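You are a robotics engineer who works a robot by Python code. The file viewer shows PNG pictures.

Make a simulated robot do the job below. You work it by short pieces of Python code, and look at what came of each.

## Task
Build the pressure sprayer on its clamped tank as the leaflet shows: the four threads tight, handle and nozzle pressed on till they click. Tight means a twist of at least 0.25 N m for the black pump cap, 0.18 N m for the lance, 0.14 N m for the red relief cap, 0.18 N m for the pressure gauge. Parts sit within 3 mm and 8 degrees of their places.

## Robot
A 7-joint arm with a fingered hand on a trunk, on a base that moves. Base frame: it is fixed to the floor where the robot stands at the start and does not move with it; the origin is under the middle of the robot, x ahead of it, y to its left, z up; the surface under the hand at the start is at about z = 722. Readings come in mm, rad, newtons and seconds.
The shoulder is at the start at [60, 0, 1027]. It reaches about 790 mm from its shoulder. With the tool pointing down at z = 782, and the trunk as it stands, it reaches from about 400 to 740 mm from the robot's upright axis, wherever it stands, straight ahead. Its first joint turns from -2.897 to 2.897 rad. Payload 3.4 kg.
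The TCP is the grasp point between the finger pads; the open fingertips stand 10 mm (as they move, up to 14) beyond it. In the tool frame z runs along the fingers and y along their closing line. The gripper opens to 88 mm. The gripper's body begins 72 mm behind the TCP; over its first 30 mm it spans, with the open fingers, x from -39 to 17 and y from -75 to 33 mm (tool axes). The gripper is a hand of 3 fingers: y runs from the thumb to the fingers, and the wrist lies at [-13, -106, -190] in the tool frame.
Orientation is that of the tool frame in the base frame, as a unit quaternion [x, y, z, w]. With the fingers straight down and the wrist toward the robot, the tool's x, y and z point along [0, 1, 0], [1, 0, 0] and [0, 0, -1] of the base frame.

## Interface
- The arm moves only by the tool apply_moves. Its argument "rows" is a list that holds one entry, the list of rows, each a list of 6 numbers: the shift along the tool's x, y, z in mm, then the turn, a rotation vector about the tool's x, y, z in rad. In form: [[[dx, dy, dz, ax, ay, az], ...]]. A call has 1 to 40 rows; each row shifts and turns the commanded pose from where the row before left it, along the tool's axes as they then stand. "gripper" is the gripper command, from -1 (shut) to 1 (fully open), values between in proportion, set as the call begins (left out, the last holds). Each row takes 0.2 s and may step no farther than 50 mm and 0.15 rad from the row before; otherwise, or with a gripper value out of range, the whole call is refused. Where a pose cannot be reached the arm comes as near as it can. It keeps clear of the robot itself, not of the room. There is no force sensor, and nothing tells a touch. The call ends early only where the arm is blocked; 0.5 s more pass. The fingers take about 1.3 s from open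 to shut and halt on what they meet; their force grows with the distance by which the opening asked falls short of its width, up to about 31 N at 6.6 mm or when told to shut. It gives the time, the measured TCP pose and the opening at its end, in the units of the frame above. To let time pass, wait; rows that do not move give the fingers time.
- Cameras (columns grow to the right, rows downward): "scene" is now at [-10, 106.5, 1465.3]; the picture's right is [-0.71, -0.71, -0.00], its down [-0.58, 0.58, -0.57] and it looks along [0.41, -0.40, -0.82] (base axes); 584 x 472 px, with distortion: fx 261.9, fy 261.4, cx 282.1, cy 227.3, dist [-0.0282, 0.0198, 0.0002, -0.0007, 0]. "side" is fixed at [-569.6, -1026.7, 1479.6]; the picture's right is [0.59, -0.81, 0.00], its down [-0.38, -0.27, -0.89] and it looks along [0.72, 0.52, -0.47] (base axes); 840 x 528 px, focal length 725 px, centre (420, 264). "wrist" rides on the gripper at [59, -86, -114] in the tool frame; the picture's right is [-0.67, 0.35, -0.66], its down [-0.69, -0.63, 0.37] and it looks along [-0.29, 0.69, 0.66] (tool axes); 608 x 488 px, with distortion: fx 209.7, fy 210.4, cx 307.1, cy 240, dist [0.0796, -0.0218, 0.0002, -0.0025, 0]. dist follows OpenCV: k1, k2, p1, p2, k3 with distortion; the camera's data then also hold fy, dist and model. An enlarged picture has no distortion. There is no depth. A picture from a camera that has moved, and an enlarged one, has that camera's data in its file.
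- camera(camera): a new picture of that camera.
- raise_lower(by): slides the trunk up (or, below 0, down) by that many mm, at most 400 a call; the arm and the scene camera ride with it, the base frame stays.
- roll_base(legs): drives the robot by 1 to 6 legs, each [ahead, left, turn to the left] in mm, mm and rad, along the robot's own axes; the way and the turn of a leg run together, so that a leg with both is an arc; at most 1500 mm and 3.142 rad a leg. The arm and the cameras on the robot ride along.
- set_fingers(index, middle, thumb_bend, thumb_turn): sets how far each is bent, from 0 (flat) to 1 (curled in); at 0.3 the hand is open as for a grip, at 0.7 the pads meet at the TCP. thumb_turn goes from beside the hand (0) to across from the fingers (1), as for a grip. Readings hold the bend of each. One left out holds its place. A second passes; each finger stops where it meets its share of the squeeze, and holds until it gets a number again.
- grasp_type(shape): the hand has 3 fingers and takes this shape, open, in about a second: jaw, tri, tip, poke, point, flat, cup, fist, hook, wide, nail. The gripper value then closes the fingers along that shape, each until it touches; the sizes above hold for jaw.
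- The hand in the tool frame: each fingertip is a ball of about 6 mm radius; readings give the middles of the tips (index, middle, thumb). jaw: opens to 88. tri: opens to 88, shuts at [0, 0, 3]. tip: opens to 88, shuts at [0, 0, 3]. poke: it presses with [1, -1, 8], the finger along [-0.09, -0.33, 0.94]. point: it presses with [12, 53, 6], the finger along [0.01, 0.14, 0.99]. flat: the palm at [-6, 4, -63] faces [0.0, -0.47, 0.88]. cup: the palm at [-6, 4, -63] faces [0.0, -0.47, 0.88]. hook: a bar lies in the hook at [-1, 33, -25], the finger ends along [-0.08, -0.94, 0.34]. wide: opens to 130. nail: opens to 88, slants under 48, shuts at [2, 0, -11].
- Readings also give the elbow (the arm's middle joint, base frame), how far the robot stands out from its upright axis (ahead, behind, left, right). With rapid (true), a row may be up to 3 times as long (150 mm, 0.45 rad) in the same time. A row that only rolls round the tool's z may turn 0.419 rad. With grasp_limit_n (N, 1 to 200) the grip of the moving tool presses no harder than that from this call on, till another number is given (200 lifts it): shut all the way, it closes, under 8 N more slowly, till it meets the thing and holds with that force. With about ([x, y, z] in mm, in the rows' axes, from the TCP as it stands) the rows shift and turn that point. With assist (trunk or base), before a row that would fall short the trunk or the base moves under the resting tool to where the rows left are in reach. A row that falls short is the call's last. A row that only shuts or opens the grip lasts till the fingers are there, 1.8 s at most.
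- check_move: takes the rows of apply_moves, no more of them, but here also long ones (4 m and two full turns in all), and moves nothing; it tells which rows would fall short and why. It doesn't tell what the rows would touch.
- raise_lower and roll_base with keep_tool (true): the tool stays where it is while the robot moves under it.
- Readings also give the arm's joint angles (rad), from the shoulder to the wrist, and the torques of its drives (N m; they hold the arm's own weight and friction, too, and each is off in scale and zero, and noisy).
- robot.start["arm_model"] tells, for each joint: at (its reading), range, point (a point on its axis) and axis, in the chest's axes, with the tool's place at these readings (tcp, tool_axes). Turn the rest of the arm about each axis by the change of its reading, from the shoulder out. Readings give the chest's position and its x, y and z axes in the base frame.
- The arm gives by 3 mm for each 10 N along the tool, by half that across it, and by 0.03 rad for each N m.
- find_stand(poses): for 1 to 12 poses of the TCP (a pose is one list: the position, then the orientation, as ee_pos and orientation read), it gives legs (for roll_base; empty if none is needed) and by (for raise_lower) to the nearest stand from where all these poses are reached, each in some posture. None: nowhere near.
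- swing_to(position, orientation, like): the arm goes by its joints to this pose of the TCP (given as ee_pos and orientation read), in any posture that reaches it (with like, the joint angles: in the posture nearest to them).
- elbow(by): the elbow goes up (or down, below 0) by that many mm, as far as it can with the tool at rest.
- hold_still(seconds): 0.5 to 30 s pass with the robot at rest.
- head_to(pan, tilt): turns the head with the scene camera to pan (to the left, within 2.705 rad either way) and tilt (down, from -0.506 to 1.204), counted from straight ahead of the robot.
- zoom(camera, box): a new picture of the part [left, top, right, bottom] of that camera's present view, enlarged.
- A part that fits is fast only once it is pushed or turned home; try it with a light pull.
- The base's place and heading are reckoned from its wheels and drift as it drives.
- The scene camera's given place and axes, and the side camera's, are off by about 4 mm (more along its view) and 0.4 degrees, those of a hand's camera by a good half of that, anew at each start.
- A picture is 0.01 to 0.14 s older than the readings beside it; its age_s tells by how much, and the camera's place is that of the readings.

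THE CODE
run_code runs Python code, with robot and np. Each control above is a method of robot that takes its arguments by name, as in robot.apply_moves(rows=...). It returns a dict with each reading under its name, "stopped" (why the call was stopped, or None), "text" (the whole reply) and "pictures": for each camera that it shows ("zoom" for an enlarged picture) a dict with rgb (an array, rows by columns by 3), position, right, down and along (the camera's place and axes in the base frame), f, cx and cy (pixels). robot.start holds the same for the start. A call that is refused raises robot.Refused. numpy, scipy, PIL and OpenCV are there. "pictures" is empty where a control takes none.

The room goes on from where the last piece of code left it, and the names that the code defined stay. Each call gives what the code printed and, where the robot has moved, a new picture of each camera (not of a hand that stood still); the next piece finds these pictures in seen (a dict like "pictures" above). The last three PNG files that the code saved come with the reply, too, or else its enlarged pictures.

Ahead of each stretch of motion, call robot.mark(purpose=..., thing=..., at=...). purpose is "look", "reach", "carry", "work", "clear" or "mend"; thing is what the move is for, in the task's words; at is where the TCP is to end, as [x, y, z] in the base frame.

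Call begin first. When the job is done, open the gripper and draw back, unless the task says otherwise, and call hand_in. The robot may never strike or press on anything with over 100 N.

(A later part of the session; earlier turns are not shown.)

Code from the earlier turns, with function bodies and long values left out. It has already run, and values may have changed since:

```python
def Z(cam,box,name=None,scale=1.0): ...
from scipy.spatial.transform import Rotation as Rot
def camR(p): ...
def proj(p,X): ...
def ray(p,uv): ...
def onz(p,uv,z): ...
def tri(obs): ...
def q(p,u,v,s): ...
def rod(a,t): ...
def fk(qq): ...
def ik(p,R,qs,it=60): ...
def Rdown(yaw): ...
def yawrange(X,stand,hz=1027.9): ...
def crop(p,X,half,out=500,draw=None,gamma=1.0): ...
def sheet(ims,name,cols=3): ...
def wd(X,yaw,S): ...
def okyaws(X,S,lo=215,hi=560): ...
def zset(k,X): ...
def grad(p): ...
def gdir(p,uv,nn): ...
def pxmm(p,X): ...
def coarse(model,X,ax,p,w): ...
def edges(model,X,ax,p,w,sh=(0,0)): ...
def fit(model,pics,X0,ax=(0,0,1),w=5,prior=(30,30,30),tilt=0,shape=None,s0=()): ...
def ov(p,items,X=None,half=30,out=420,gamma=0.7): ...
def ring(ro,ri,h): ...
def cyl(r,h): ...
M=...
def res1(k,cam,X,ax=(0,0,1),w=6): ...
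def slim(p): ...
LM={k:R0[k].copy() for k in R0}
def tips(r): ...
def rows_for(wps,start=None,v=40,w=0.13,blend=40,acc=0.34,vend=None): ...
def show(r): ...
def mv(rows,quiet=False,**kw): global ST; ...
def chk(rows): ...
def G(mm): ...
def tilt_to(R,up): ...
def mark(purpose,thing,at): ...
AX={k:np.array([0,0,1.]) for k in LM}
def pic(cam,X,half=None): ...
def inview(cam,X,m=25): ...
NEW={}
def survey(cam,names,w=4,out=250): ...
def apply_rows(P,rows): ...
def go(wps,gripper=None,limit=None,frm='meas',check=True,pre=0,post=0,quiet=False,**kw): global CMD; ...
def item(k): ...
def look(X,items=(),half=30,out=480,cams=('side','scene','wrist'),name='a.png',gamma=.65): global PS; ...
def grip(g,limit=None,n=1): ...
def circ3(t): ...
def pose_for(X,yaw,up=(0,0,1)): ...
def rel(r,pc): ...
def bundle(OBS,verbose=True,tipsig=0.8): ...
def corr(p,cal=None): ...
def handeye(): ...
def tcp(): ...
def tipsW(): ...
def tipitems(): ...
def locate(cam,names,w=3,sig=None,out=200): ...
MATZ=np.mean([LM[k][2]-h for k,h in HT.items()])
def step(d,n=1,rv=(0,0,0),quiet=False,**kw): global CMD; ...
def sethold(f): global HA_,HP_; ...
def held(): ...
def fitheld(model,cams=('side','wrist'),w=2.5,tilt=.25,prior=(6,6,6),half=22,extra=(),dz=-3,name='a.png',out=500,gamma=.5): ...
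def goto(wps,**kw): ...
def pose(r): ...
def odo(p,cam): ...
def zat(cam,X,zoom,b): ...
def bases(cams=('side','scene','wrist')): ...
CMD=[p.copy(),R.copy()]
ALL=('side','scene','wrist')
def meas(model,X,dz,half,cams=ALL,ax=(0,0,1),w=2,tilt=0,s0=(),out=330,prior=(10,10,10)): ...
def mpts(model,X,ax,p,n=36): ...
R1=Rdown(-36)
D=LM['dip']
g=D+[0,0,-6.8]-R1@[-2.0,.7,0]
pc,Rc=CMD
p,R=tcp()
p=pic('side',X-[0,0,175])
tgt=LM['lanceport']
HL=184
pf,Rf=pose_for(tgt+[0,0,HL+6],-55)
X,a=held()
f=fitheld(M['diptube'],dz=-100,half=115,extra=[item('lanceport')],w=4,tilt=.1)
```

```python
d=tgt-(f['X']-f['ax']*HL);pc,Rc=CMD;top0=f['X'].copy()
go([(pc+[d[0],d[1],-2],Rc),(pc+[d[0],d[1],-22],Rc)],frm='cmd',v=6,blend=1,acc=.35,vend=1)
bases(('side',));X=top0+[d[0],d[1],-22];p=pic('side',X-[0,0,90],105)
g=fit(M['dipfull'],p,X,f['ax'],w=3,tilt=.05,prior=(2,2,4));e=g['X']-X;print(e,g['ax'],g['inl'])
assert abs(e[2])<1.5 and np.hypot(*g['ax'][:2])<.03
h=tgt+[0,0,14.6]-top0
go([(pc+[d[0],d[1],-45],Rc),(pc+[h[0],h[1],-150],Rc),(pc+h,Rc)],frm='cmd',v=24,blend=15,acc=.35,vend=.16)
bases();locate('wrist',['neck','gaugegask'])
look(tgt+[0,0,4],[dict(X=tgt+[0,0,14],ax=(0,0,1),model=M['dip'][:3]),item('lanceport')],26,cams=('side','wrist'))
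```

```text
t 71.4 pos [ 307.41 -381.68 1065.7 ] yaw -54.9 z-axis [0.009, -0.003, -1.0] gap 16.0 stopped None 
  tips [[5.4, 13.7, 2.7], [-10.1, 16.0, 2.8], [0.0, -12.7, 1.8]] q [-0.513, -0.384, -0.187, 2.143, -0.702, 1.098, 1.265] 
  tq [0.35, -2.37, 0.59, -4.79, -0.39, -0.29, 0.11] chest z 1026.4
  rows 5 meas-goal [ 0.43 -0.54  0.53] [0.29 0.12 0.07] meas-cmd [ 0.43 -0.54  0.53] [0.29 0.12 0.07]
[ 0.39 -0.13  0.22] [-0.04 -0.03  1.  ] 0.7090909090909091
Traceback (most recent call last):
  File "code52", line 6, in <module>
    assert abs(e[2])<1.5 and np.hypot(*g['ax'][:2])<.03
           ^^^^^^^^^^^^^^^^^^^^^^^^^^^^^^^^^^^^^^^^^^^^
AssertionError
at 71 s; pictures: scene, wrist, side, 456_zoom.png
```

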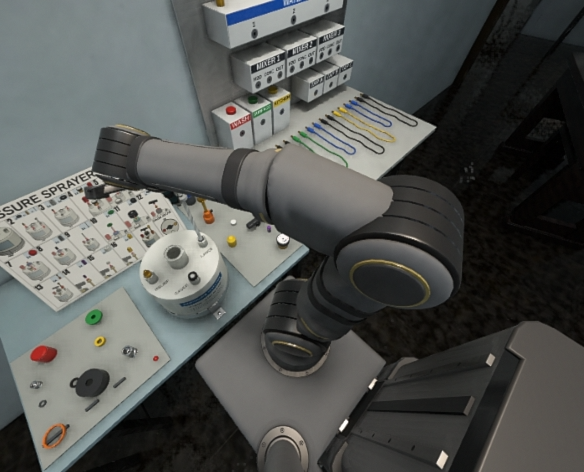

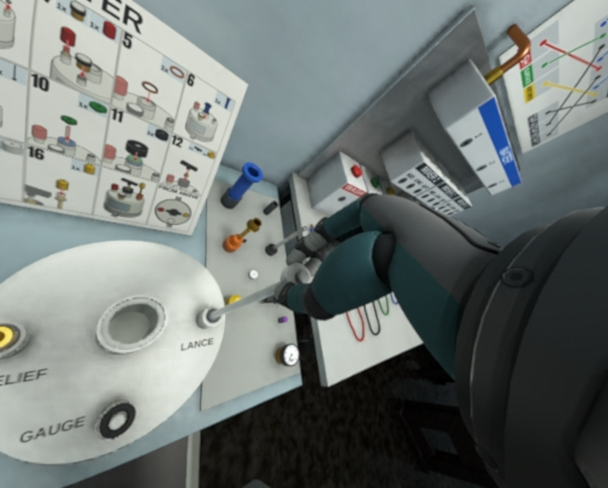

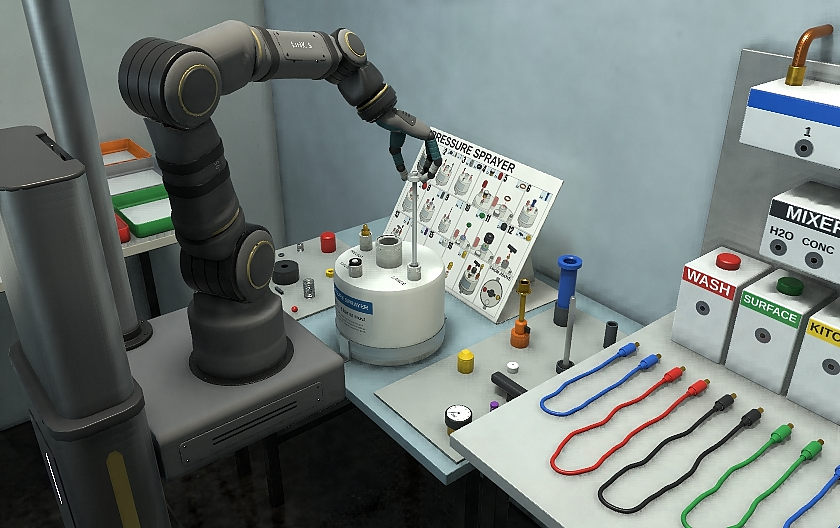

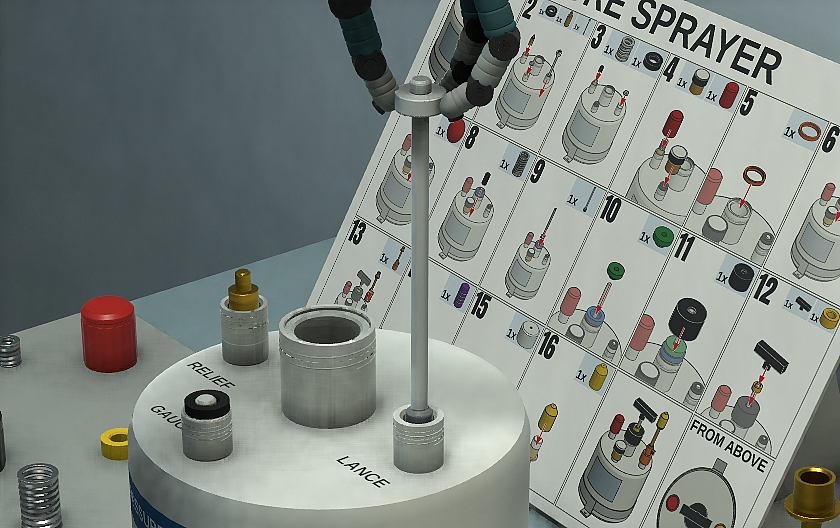

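```python
h=tgt+[0,0,14.6]-top0
go([(pc+[d[0],d[1],-45],Rc),(pc+[h[0],h[1],-150],Rc),(pc+h,Rc)],frm='cmd',v=24,blend=15,acc=.35,vend=.16)
bases();locate('wrist',['neck','gaugegask'])
look(tgt+[0,0,4],[dict(X=tgt+[0,0,14],ax=(0,0,1),model=M['dip'][:3]),item('lanceport')],26,cams=('side','wrist'))
```

```text
t 73.9 pos [ 306.82 -379.37  911.2 ] yaw -54.8 z-axis [0.009, -0.001, -1.0] gap 16.5 stopped None 
  tips [[5.4, 13.7, 2.7], [-10.1, 16.0, 2.8], [0.0, -12.7, 1.8]] q [-0.41, -0.138, -0.126, 2.466, -0.997, 0.661, 1.744] 
  tq [0.45, -4.01, 0.01, -3.91, -0.33, -0.05, 0.11] chest z 1026.4
  rows 10 meas-goal [-0.18  0.48 -0.19] [0.4  0.16 0.21] meas-cmd [-0.18  0.48 -0.19] [0.4  0.16 0.21]
locate wrist [ 0.31 -0.22  0.18] [-0.02 -0.03 -0.01] {'neck': 0.05}
at 74 s; pictures: scene, wrist, side, a.png
```

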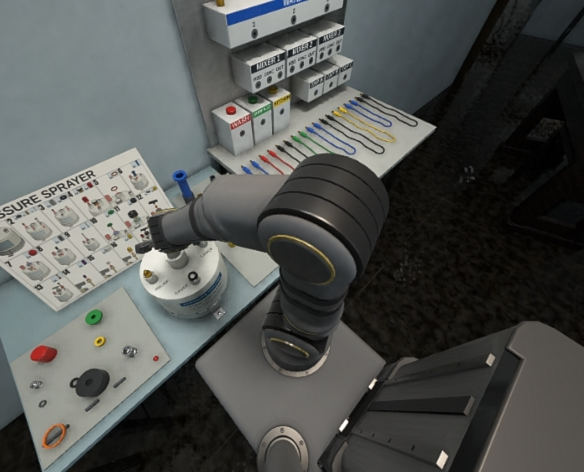

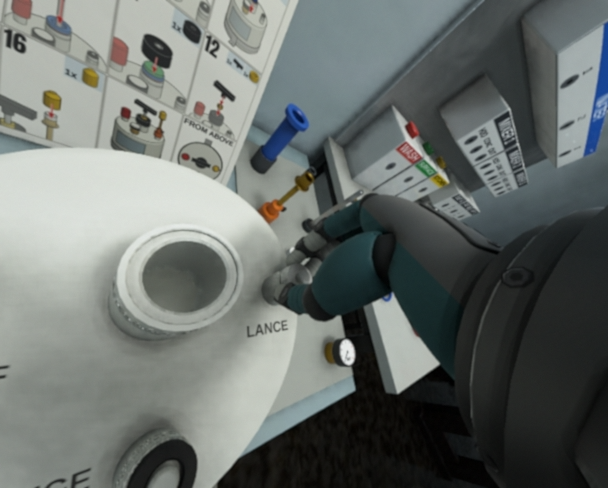

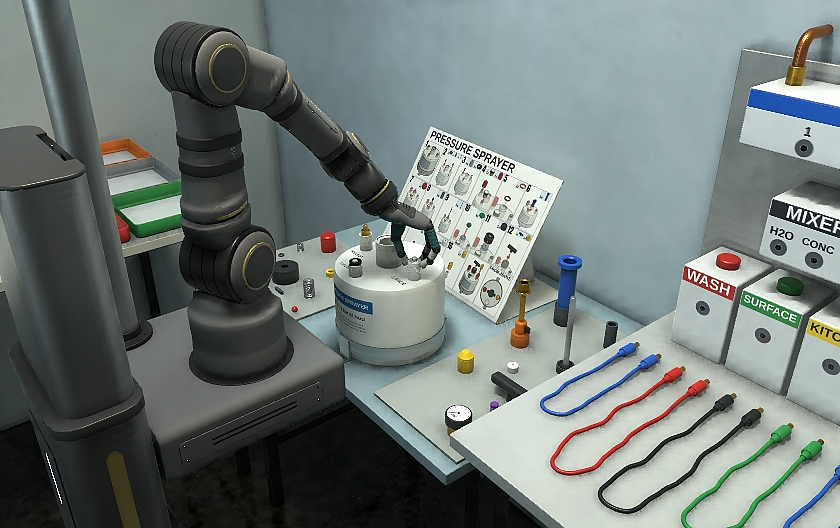

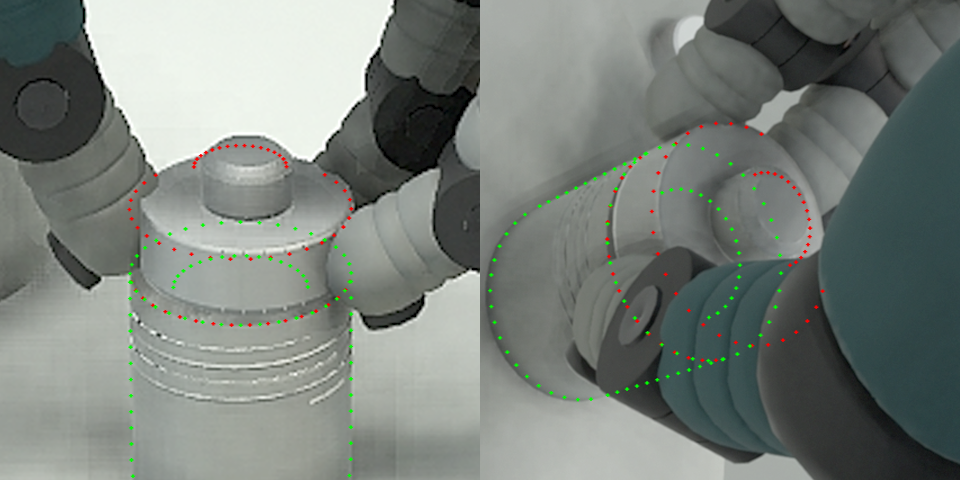

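```python
mark('clear','white dip tube',CMD[0]+[0,0,60])
step([0,0.3,-0.8],1,quiet=True,gripper=G(34));grip(G(34))
S_=LM['spS_top'];R1=Rdown(28);g=np.r_[S_[:2],MATZ+13.2]-R1@[-2.1,.6,0]
mark('reach','small spring',g)
pc,Rc=CMD
go([(pc+[0,0,60],Rc),((385,-170,975),Rdown(-15)),(g+[-15,-20,95],R1),(g+[0,0,24],R1)],frm='cmd',blend=[30,80,40],gripper=G(26))
bases();L=locate('wrist',['spS_top','red_top','gaskA','oring'])
p,R=tcp();print(R.T@(S_-p),p-CMD[0])
f,A=meas(lambda r:[('c',5,-1,'f'),('c',r,-6,(-130,130)),('c',r,-14,'n')],LM['lanceport']+[0,0,14],-8,22,cams=('side','scene'),s0=(11.5,),out=200,tilt=.05);print(f['X']-LM['lanceport'])
LM['dip_in']=f['X'];M['dip_in']=f['model'];AX['dip_in']=np.array([0,0,1.])
sheet(L+A,'a.png',6)
```

```text
t 75.6 pos [ 306.33 -378.47  910.8 ] yaw -54.9 z-axis [0.01, -0.005, -1.0] gap 32.6 stopped None 
  tips [[6.2, 23.0, 2.6], [-9.5, 23.0, 2.8], [-1.4, -22.4, 3.0]] q [-0.408, -0.134, -0.126, 2.466, -1.002, 0.658, 1.751] 
  tq [0.09, -4.52, 0.19, -4.14, -0.24, 0.04, 0.07] chest z 1026.4
t 79.8 pos [480.66  75.66 762.  ] yaw 27.9 z-axis [-0.002, 0.001, -1.0] gap 26.5 stopped None 
  tips [[4.1, 19.1, 3.4], [-9.0, 18.8, 3.1], [0.5, -19.7, 2.1]] q [-0.796, 1.121, 0.232, 1.11, -0.782, 0.36, 0.74] 
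  tq [0.56, -14.63, 1.43, -4.65, 0.0, -0.31, 0.02] chest z 1026.1
  rows 18 meas-goal [ 1.19 -0.05 -1.43] [ 0.06  0.1  -0.07] meas-cmd [ 1.19 -0.05 -1.42] [ 0.06  0.1  -0.07]
locate wrist [ 0.06 -0.63  0.62] [-0.13  0.01  0.04] {'spS_top': 0.22, 'red_top': 0.02, 'gaskA': 0.2}
[-1.96 -1.53 20.31] [ 1.96  0.84 -1.48]
[ 303.73 -383.74  919.  ] [-0.0083, -0.022, 0.9997] [11.4] inl 0.67
[-0.02 -1.15 14.09]
at 80 s; pictures: scene, wrist, side, a.png
```

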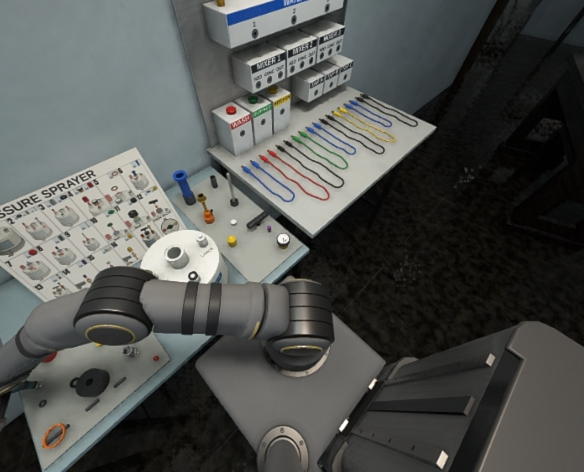

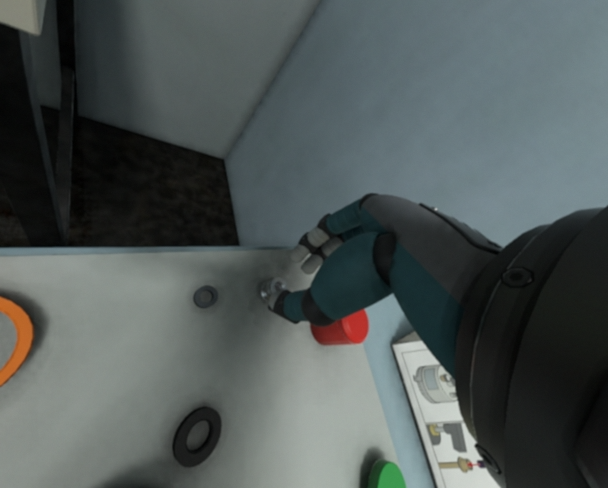

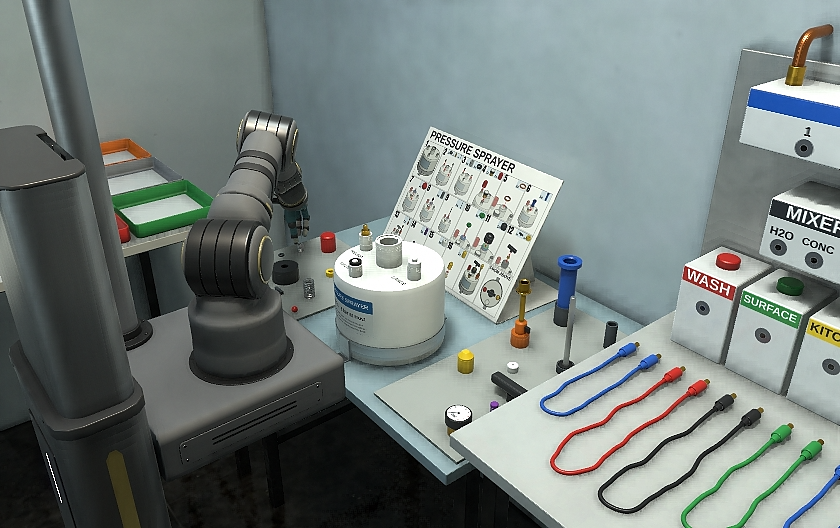

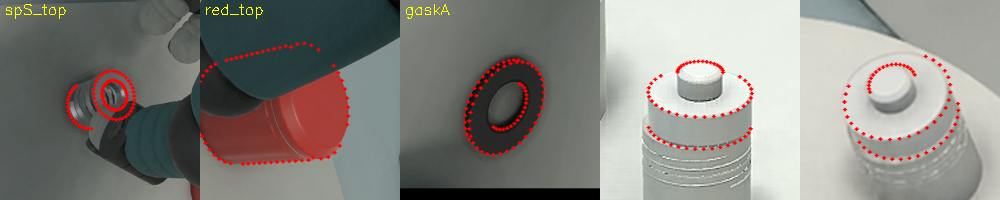

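```python
goto([(g+[0,0,14],R1),(g,R1)],v=9,blend=4,acc=.5,vend=.4)
bases();locate('wrist',['spS_top','gaskA']);p,R=tcp();e=R.T@(S_-p);print(e)
look(S_-[0,0,6],[item('spS_top')]+tipitems(),24,cams=('side','wrist'),out=400,name='b.png')
assert np.hypot(e[0]+2.1,e[1]-.6)<1.3
grip(-1,5)
mark('carry','small spring',LM['pop_in']+[0,0,2])
step([0,0,24],3)
bases();locate('wrist',['gaskA'])
HP_=e.copy();HA_=np.array([0,0,-1.])
X,a=held();PS={c:pic(c,X-[0,0,8],24) for c in('side','wrist')}
M['spS']=[('c',7.5,0,'a'),('c',4.6,0,'a'),('c',7.5,-15.5,'n'),('s',7.4,-2,-14)]
f=fitheld(M['spS'],dz=-7,half=22,out=400)
```

```text
t 81.1 pos [477.66  75.28 740.8 ] yaw 27.8 z-axis [-0.003, 0.002, -1.0] gap 26.5 stopped None 
  tips [[4.1, 19.1, 3.4], [-9.0, 18.8, 3.1], [0.5, -19.7, 2.1]] q [-0.819, 1.164, 0.192, 1.101, -0.791, 0.319, 0.773] 
  tq [0.58, -14.72, 1.28, -4.61, 0.01, -0.29, 0.02] chest z 1026.1
  rows 4 meas-goal [ 0.15  0.41 -0.11] [ 0.12  0.2  -0.17] meas-cmd [ 0.15  0.41 -0.11] [ 0.12  0.2  -0.17]
locate wrist [ 0.4  -0.12  1.59] [-0.05 -0.    0.08] {'spS_top': 0.15, 'gaskA': 0.56}
[-1.96  0.99 -1.53]
t 82.6 pos [477.86  75.18 740.8 ] yaw 27.8 z-axis [-0.003, 0.002, -1.0] gap 7.6 stopped None 
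  tips [[5.8, 10.5, 3.0], [-9.2, 11.0, 4.0], [0.3, -11.2, 3.2]] q [-0.817, 1.164, 0.194, 1.1, -0.791, 0.319, 0.773] 
  tq [0.1, -15.06, 1.1, -4.45, -0.04, -0.4, 0.07] chest z 1026.1
t 83.7 pos [478.36  75.08 764.8 ] yaw 27.8 z-axis [-0.003, 0.002, -1.0] gap 7.4 stopped None 
  tips [[5.8, 10.5, 3.0], [-9.2, 11.0, 4.0], [0.3, -11.2, 3.2]] q [-0.799, 1.103, 0.222, 1.133, -0.773, 0.353, 0.744] 
  tq [0.55, -15.47, 1.42, -4.66, -0.01, -0.3, 0.02] chest z 1026.1
locate wrist [ 0.54 -0.29  0.74] [-0.06 -0.05  0.02] {'gaskA': 0.06}
in hand [-2.03 -0.55 -2.52] [0.013, -0.122, -0.992] inl 0.73
world [479.94  73.18 767.41] [-0.112, -0.048, 0.993]
at 84 s; pictures: scene, wrist, side, b.png, a.png
```

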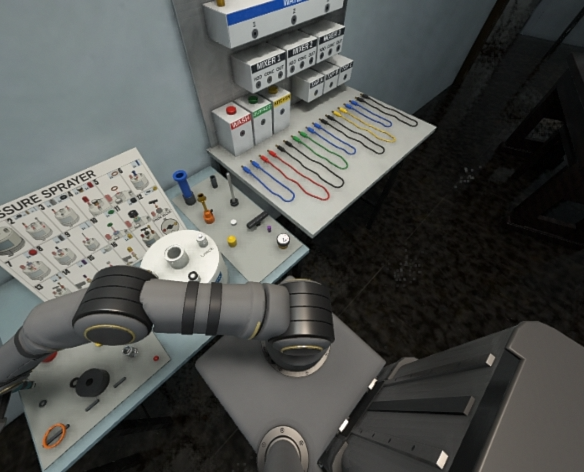

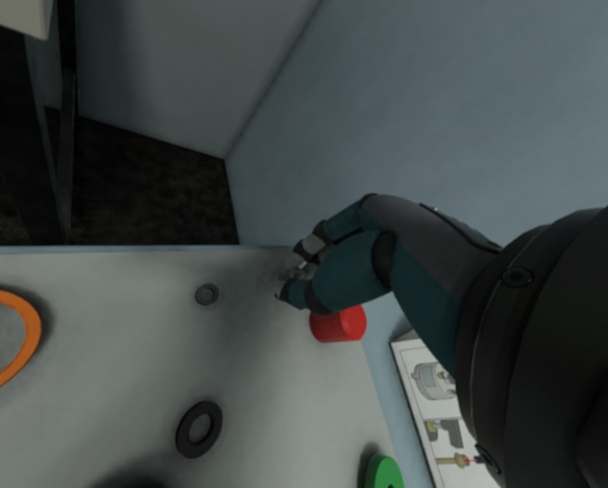

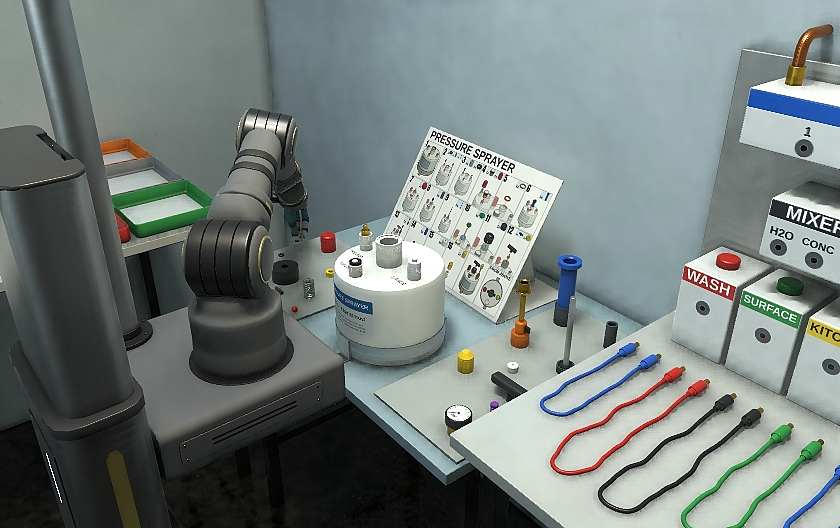

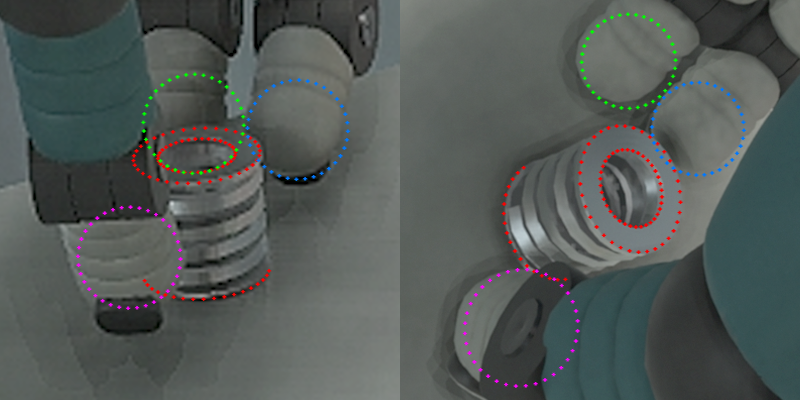

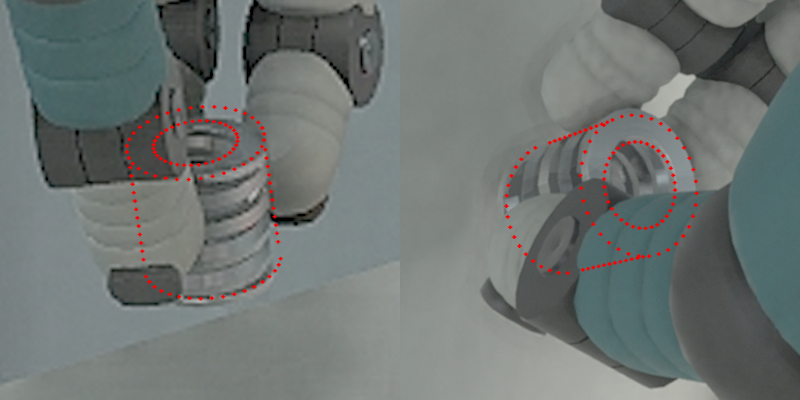

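```python
HP_=np.array([-2,-.3,-1.8]);HA_=np.array([0,-.05,-1.]);HA_/=np.linalg.norm(HA_)
tgt=LM['pop_in'];HL=15.5
pf,Rf=pose_for(tgt+[0,0,HL+5],-52)
go([((465,45,860),Rdown(20)),((390,-140,985),Rdown(-25)),(pf+[0,0,30],Rf),(pf,Rf)],frm='cmd',blend=[60,60,22],v=38,vend=.2)
bases();L=locate('wrist',['gaugegask','pop_in'])
X,a=held();PS={c:pic(c,X-[0,0,15],30) for c in ALL}
f=fitheld(M['spS'],dz=-15,half=24,extra=[item('pop_in')]);print('bottom-target',f['X']-f['ax']*HL-tgt)
```

```text
t 87.4 pos [ 344.48 -242.98  948.2 ] yaw -52.2 z-axis [-0.036, 0.036, -0.999] gap 6.8 stopped None 
  tips [[4.6, 9.7, 3.3], [-10.0, 11.0, 2.8], [-0.2, -10.0, 2.3]] q [-0.836, 0.021, -0.154, 2.138, -0.719, 0.965, 1.742] 
  tq [0.09, -5.95, 0.08, -4.46, -0.34, -0.03, 0.1] chest z 1026.1
  rows 16 meas-goal [0.38 0.04 1.16] [-0.17  0.28 -0.14] meas-cmd [0.38 0.04 1.16] [-0.17  0.28 -0.14]
locate wrist [-0.5   0.38  0.09] [ 0.01  0.07 -0.01] {'gaugegask': 0.06, 'pop_in': 0.09}
in hand [-2.28  1.   -2.1 ] [0.019, -0.004, -1.0] inl 0.69
world [ 343.2  -244.77  949.62] [0.048, -0.024, 0.999]
bottom-target [ 0.05 -0.31  5.79]
at 87 s; pictures: scene, wrist, side, a.png
```

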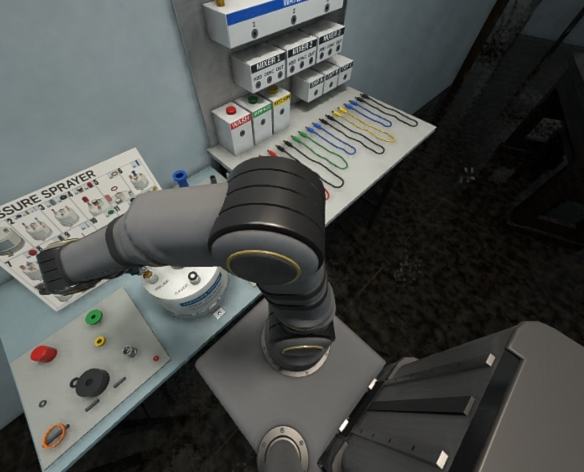

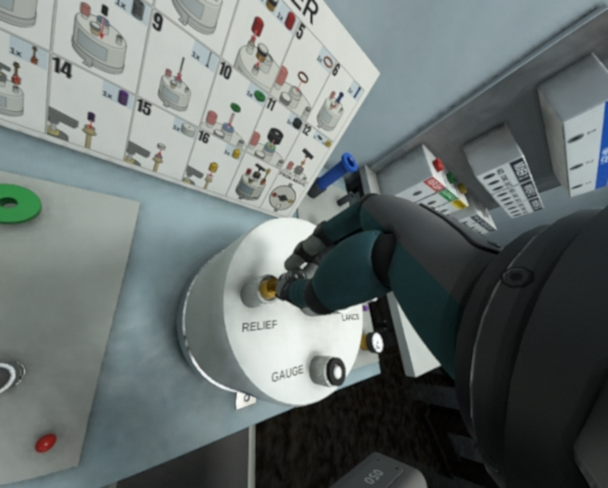

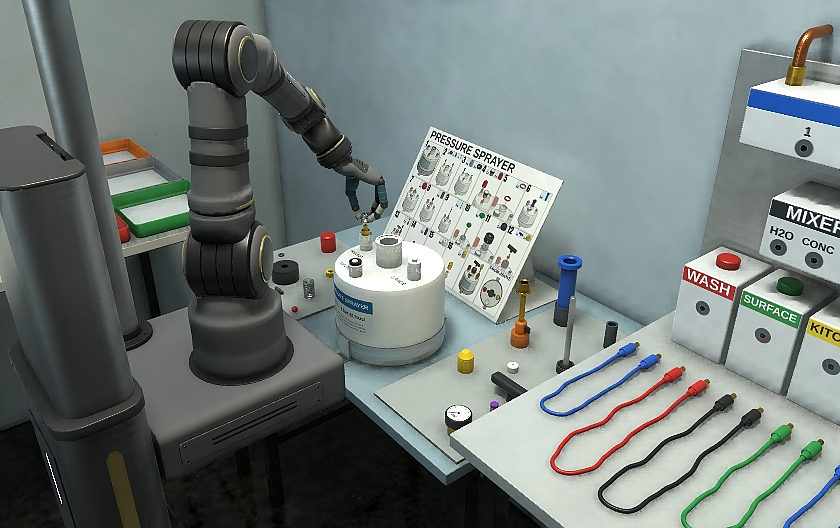

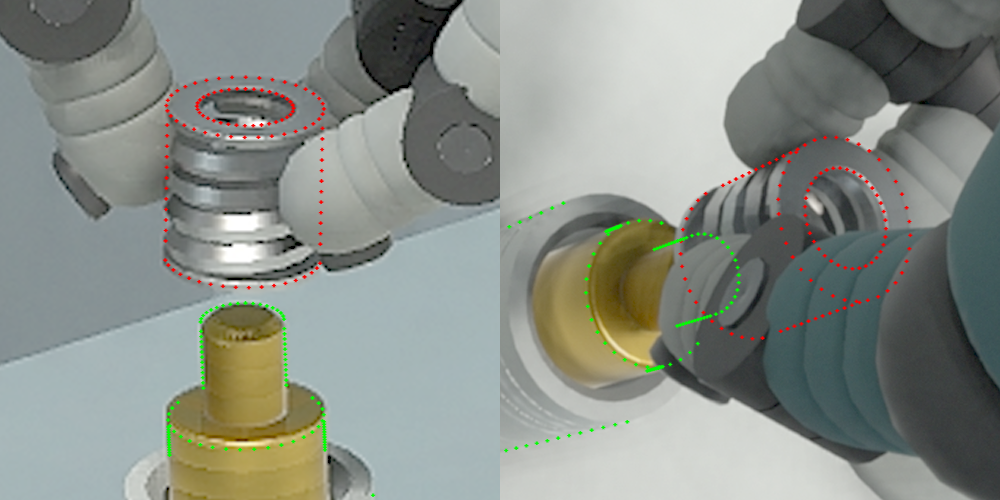

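```python
def aligned(f,HL,tgt,level=1.0):
    """commanded pose that puts the held part's bottom on tgt with its axis upright"""
    c=np.cross(f['ax'],[0,0,1]);Q=Rot.from_rotvec(c*level).as_matrix();b=f['X']-f['ax']*HL;p,_=tcp()
    return CMD[0]-p+np.array(tgt)+Q@(p-b),Q@CMD[1]
pa,Ra=aligned(f,HL,tgt,.9)
go([(pa+[0,0,2],Ra),(pa+[0,0,-9.6],Ra)],frm='cmd',v=3.6,w=.04,blend=.7,acc=.7)
bases();look(tgt-[0,0,3],[item('pop_in')],24,cams=('side','wrist'),out=400)
```

```text
t 89.0 pos [ 345.09 -241.49  930.7 ] yaw -52.0 z-axis [0.012, 0.021, -1.0] gap 6.9 stopped None 
  tips [[5.1, 8.6, 2.6], [-10.0, 11.0, 2.8], [-1.8, -10.4, 2.5]] q [-0.846, 0.035, -0.14, 2.196, -0.806, 0.915, 1.869] 
  tq [0.14, -5.84, 0.0, -3.94, -0.36, 0.0, 0.1] chest z 1026.1
  rows 6 meas-goal [ 1.62  0.94 -0.97] [ 0.16  0.03 -0.07] meas-cmd [ 1.62  0.94 -0.97] [ 0.16  0.03 -0.07]
at 89 s; pictures: scene, wrist, side, a.png
```

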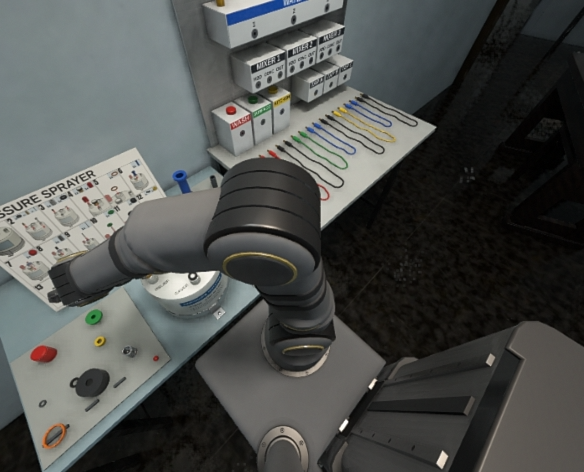

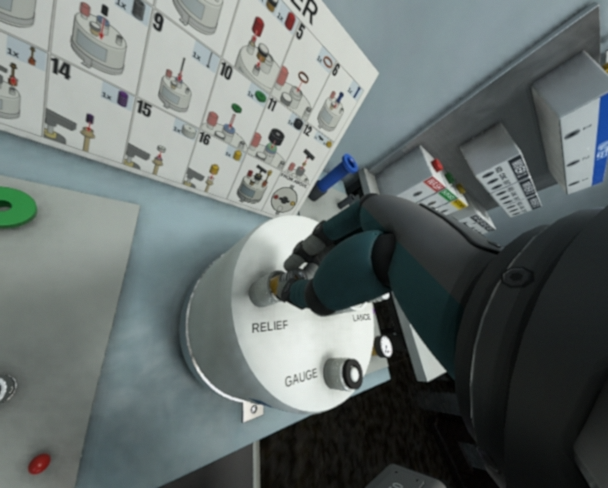

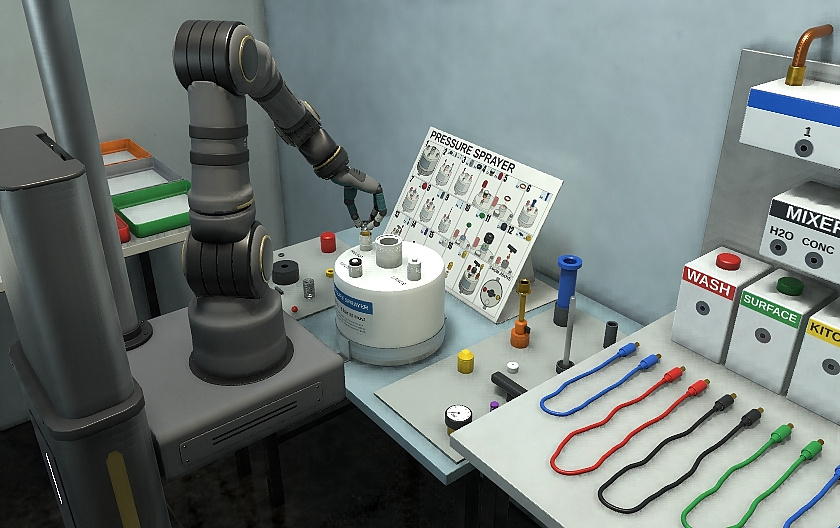

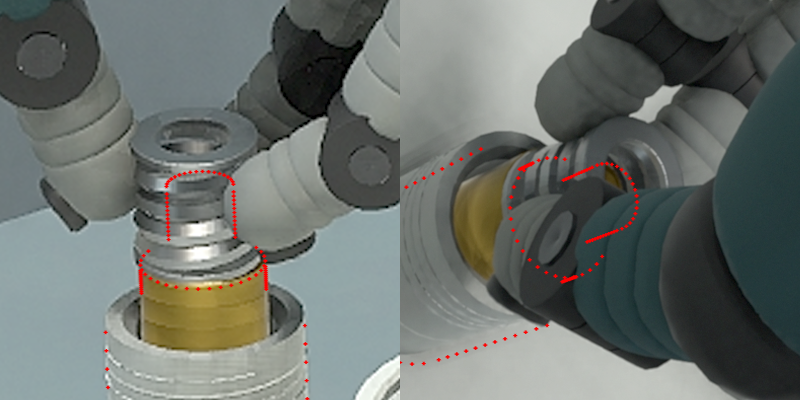

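```python
mark('clear','small spring',CMD[0]+[0,0,40])
grip(G(26))
A_=LM['gaskA'];R1=Rdown(-33)
mark('reach','black seal for the lance',np.r_[A_[:2],MATZ-5])
pc,Rc=CMD
go([(pc+[0,0,38],Rc),((385,-130,950),Rdown(-42)),(A_+[0,-10,100],R1),(A_+[0,0,52],R1)],frm='cmd',blend=[20,70,25])
ST=robot.grasp_type(shape='nail');show(ST)
bases();L=locate('wrist',['red_top','gaskA','oring'])
p,R=tcp();print(R.T@(A_-p),p-CMD[0])
f,A=meas(M['spS'],LM['pop_in']+[0,0,5],-10,22,cams=('side',),out=200,prior=(.5,.5,5));print(f['X']-LM['reliefport'])
sheet(L+A,'a.png',6)
```

```text
t 90.3 pos [ 344.99 -241.48  930.5 ] yaw -52.0 z-axis [0.012, 0.021, -1.0] gap 27.2 stopped None 
  tips [[5.2, 18.9, 2.8], [-10.4, 18.8, 2.7], [0.0, -19.9, 2.5]] q [-0.846, 0.035, -0.14, 2.196, -0.806, 0.915, 1.871] 
  tq [0.07, -6.43, -0.05, -4.31, -0.32, 0.08, 0.07] chest z 1026.1
t 93.3 pos [410.2   28.76 782.7 ] yaw -33.1 z-axis [-0.004, -0.002, -1.0] gap 27.7 stopped None 
  tips [[5.2, 18.9, 2.8], [-10.4, 18.8, 2.7], [0.0, -19.9, 2.5]] q [-1.11, 0.993, 0.019, 1.253, -0.82, 0.979, 1.937] 
  tq [0.01, -13.78, -0.3, -4.48, -0.32, 0.23, 0.03] chest z 1026.1
  rows 12 meas-goal [ 1.15  0.67 -0.28] [-0.11  0.2  -0.09] meas-cmd [ 1.15  0.67 -0.28] [-0.11  0.2  -0.09]
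t 94.2 pos [410.2   28.66 782.7 ] yaw -33.2 z-axis [-0.001, 0.002, -1.0] gap 78.7 stopped None 
  tips [[1.6, 46.3, 2.7], [-8.0, -2.7, -35.6], [0.2, -49.2, 1.7]] q [-1.108, 0.993, 0.019, 1.253, -0.82, 0.979, 1.937] 
  tq [0.13, -14.23, -0.28, -4.2, -0.32, 0.13, 0.06] chest z 1026.1
locate wrist [0.16 0.24 0.18] [ 0.05 -0.01  0.1 ] {'red_top': 0.15, 'gaskA': 0.28, 'oring': 0.06}
[-0.63 -0.47 51.63] [ 0.87  0.22 -0.37]
[ 342.4  -243.23  933.32] [0.0, 0.0, 1.0] [] inl 0.69
[-0.01  0.86 23.17]
at 96 s; pictures: scene, wrist, side, a.png
```

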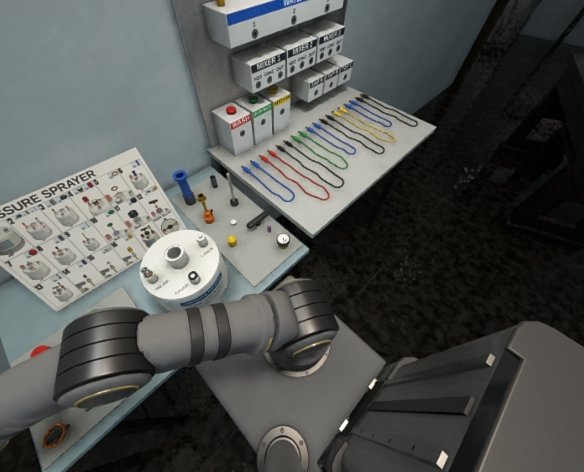

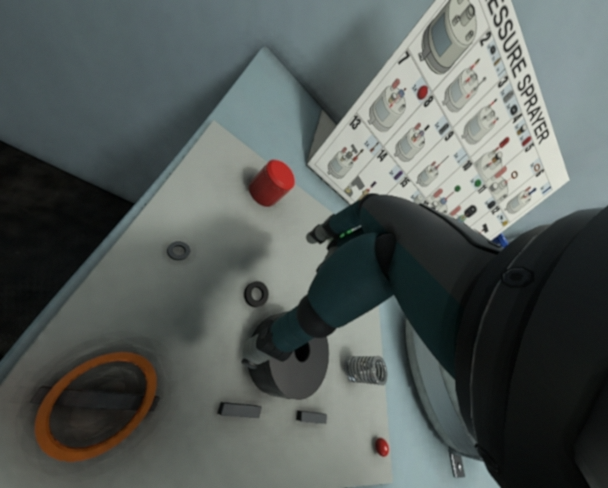

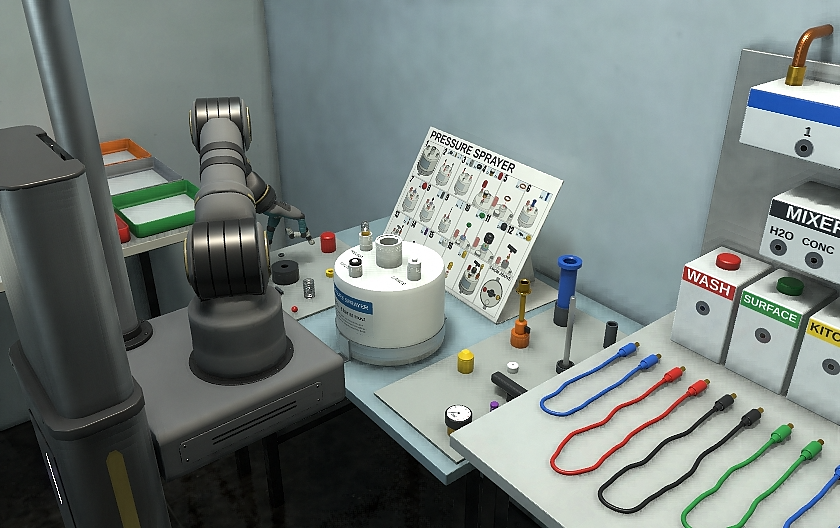

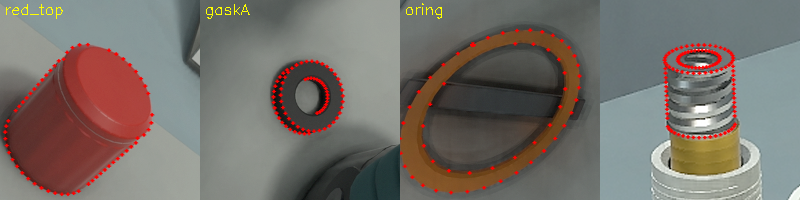

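```python
locate('wrist',['red_top','oring'])
def onplane(k,cam='wrist'):
    _,p_,uv=NEW[k,cam];return onz(corr(p_),uv,LM[k][2])
print(onplane('gaskA')-A_);A_=LM['gaskA']=(A_+onplane('gaskA'))/2
g=np.r_[A_[:2],MATZ-5.3]-R1@[1.2,-.5,0]
goto([(g+[0,0,25],R1),(g,R1)],gripper=G(31),v=13,blend=8,acc=.4,vend=.2)
bases();locate('wrist',['red_top','oring','gaskA']);p,R=tcp();print(p,R.T@(A_-p))
look(A_,[item('gaskA')]+tipitems(),32,cams=('wrist',),out=450)
```

```text
locate wrist [-0.1   0.04  0.04] [ 0.02  0.01 -0.01] {'red_top': 0.02, 'oring': 0.02}
[-0.29  0.38  0.  ]
t 100.9 pos [407.79  26.97 720.7 ] yaw -33.2 z-axis [-0.001, 0.002, -1.0] gap 31.7 stopped None 
  tips [[1.3, 21.8, -11.2], [-7.1, -3.0, -39.7], [0.7, -21.1, -10.6]] q [-1.127, 1.145, -0.01, 1.192, -0.841, 0.908, 2.011] 
  tq [0.08, -13.64, -0.58, -3.97, -0.29, 0.06, 0.1] chest z 1026.1
  rows 8 meas-goal [-0.06  0.25 -0.74] [ 0.1   0.05 -0.19] meas-cmd [-0.06  0.25 -0.74] [ 0.1   0.05 -0.19]
locate wrist [ 0.54 -1.   -0.38] [-0.03 -0.03  0.02] {'red_top': 0.04, 'oring': 0.07, 'gaskA': 0.33}
[408.56  26.96 721.74] [ 1.3  -0.43 -9.23]
at 101 s; pictures: scene, wrist, side, a.png
```

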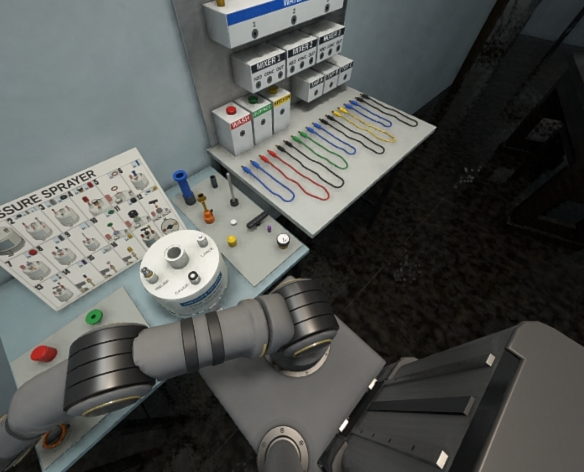

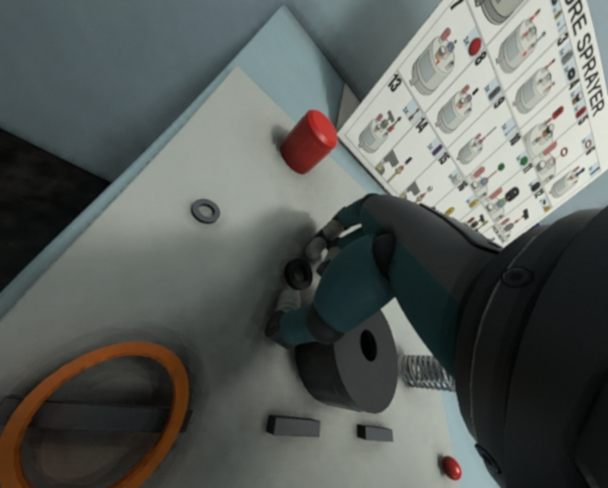

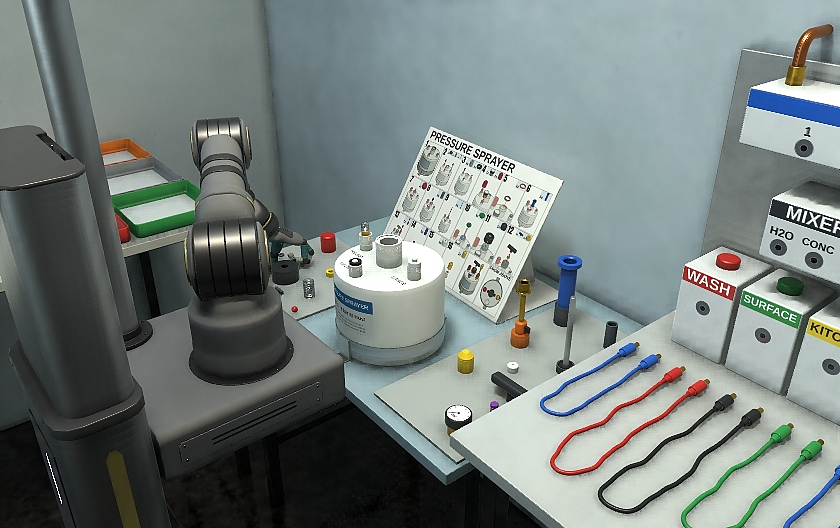

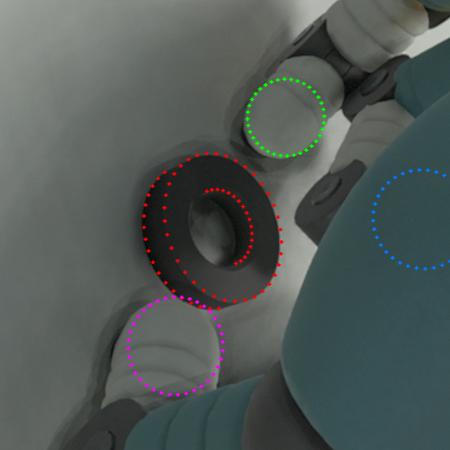

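```python
step([0,0,-.5],1,gripper=-1,grasp_limit_n=5,quiet=True);grip(-1,5)
mark('carry','black seal for the lance',LM['dip_in']+[0,0,-8])
step([0,0,24],3)
bases();locate('wrist',['red_top','oring'])
HP_=np.array([1.3,-1,-7.5]);HA_=np.array([0,0,-1.])
X,a=held();PS={c:pic(c,X,24) for c in('side','wrist')}
f=fitheld(M['gask'],cams=('wrist',),prior=(3,3,3),tilt=.4,extra=tipitems(),out=450)
```

```text
t 102.5 pos [407.79  26.67 719.9 ] yaw -33.2 z-axis [-0.001, 0.002, -1.0] gap 16.8 stopped None 
  tips [[2.0, 12.3, -11.8], [-7.0, -2.9, -45.6], [1.9, -15.8, -11.3]] q [-1.129, 1.145, -0.01, 1.194, -0.841, 0.908, 2.012] 
  tq [0.59, -12.88, -0.41, -3.71, -0.16, 0.16, 0.0] chest z 1026.1
t 103.6 pos [408.7   27.66 745.7 ] yaw -33.2 z-axis [-0.001, 0.002, -1.0] gap 16.3 stopped None 
  tips [[3.3, 13.8, -10.4], [-7.4, -3.0, -47.4], [1.9, -15.8, -11.3]] q [-1.126, 1.082, -0.005, 1.225, -0.829, 0.929, 1.986] 
  tq [0.21, -14.77, -0.28, -3.88, -0.23, 0.24, 0.02] chest z 1026.1
locate wrist [-0.52  0.55  0.34] [0.08 0.06 0.03] {'red_top': 0.08, 'oring': 0.01}
in hand [ 1.71 -1.65 -8.02] [0.048, 0.017, -0.999] inl 0.85
world [407.75  30.12 752.82] [0.043, 0.028, 0.999]
at 104 s; pictures: scene, wrist, side, a.png
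```

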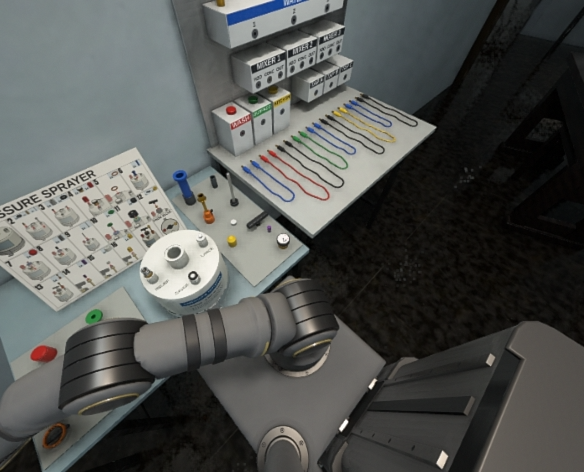

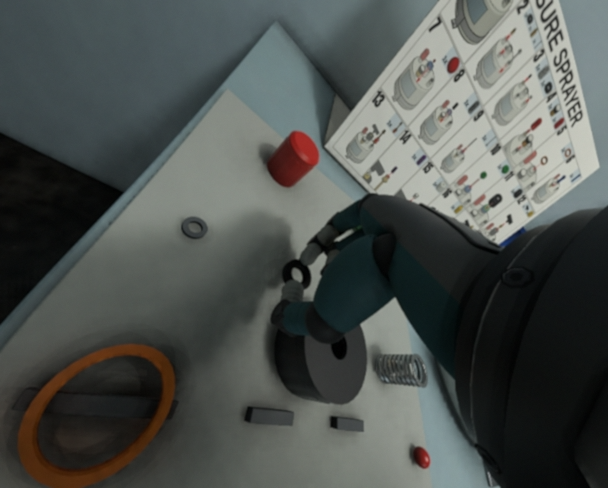

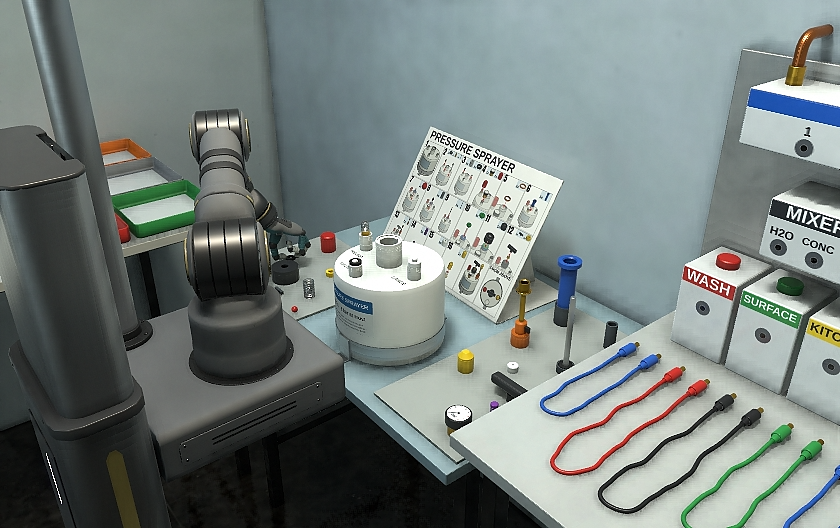

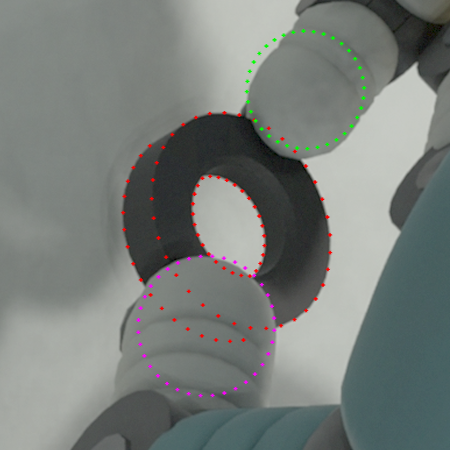

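```python
tgt=LM['dip_in'];HL=4.8
pf,Rf=pose_for(tgt+[0,0,HL+5],-55)
go([((412,5,860),Rdown(-35)),((410,-150,955),Rdown(-42)),((395,-345,955),Rdown(-52)),(pf+[0,0,22],Rf),(pf,Rf)],frm='cmd',blend=[60,70,50,15],v=36,vend=.2)
bases();L=locate('wrist',['neck','barrel','lance_top'])
X,a=held();PS={c:pic(c,X-[0,0,10],28) for c in ALL}
g_=fit(M['dip_in'],[PS['side'],PS['wrist']],tgt,w=1.5,prior=(1.5,1.5,.3));print('pin',g_['X']-LM['lanceport'],g_['inl'])
f=fitheld(M['gask'],dz=-8,half=24,extra=[g_]);print('bottom-target',f['X']-f['ax']*HL-g_['X'])
```

```text
t 108.0 pos [ 303.49 -385.46  920.1 ] yaw -55.1 z-axis [0.048, 0.013, -0.999] gap 15.6 stopped None 
  tips [[3.5, 13.5, -10.7], [-7.0, -2.5, -48.3], [1.9, -15.8, -11.3]] q [-0.501, -0.208, -0.246, 2.492, -1.016, 0.656, 1.737] 
  tq [0.27, -3.33, 0.61, -4.04, -0.32, -0.09, 0.09] chest z 1025.6
  rows 20 meas-goal [-0.19  0.51 -0.64] [-0.02  0.02 -0.04] meas-cmd [-0.19  0.51 -0.64] [-0.02  0.03 -0.05]
locate wrist [ 0.61 -0.23  0.33] [ 0.02 -0.03  0.05] {'neck': 0.08, 'barrel': 0.14, 'lance_top': 0.19}
pin [ 0.3  -0.53 13.84] 0.9112903225806451
in hand [ 2.93 -2.1  -7.67] [0.12, 0.055, -0.991] inl 0.77
world [ 304.27 -382.89  928.16] [0.083, 0.011, 0.996]
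bottom-target [-0.18  0.18  4.62]
at 108 s; pictures: scene, wrist, side, a.png
```

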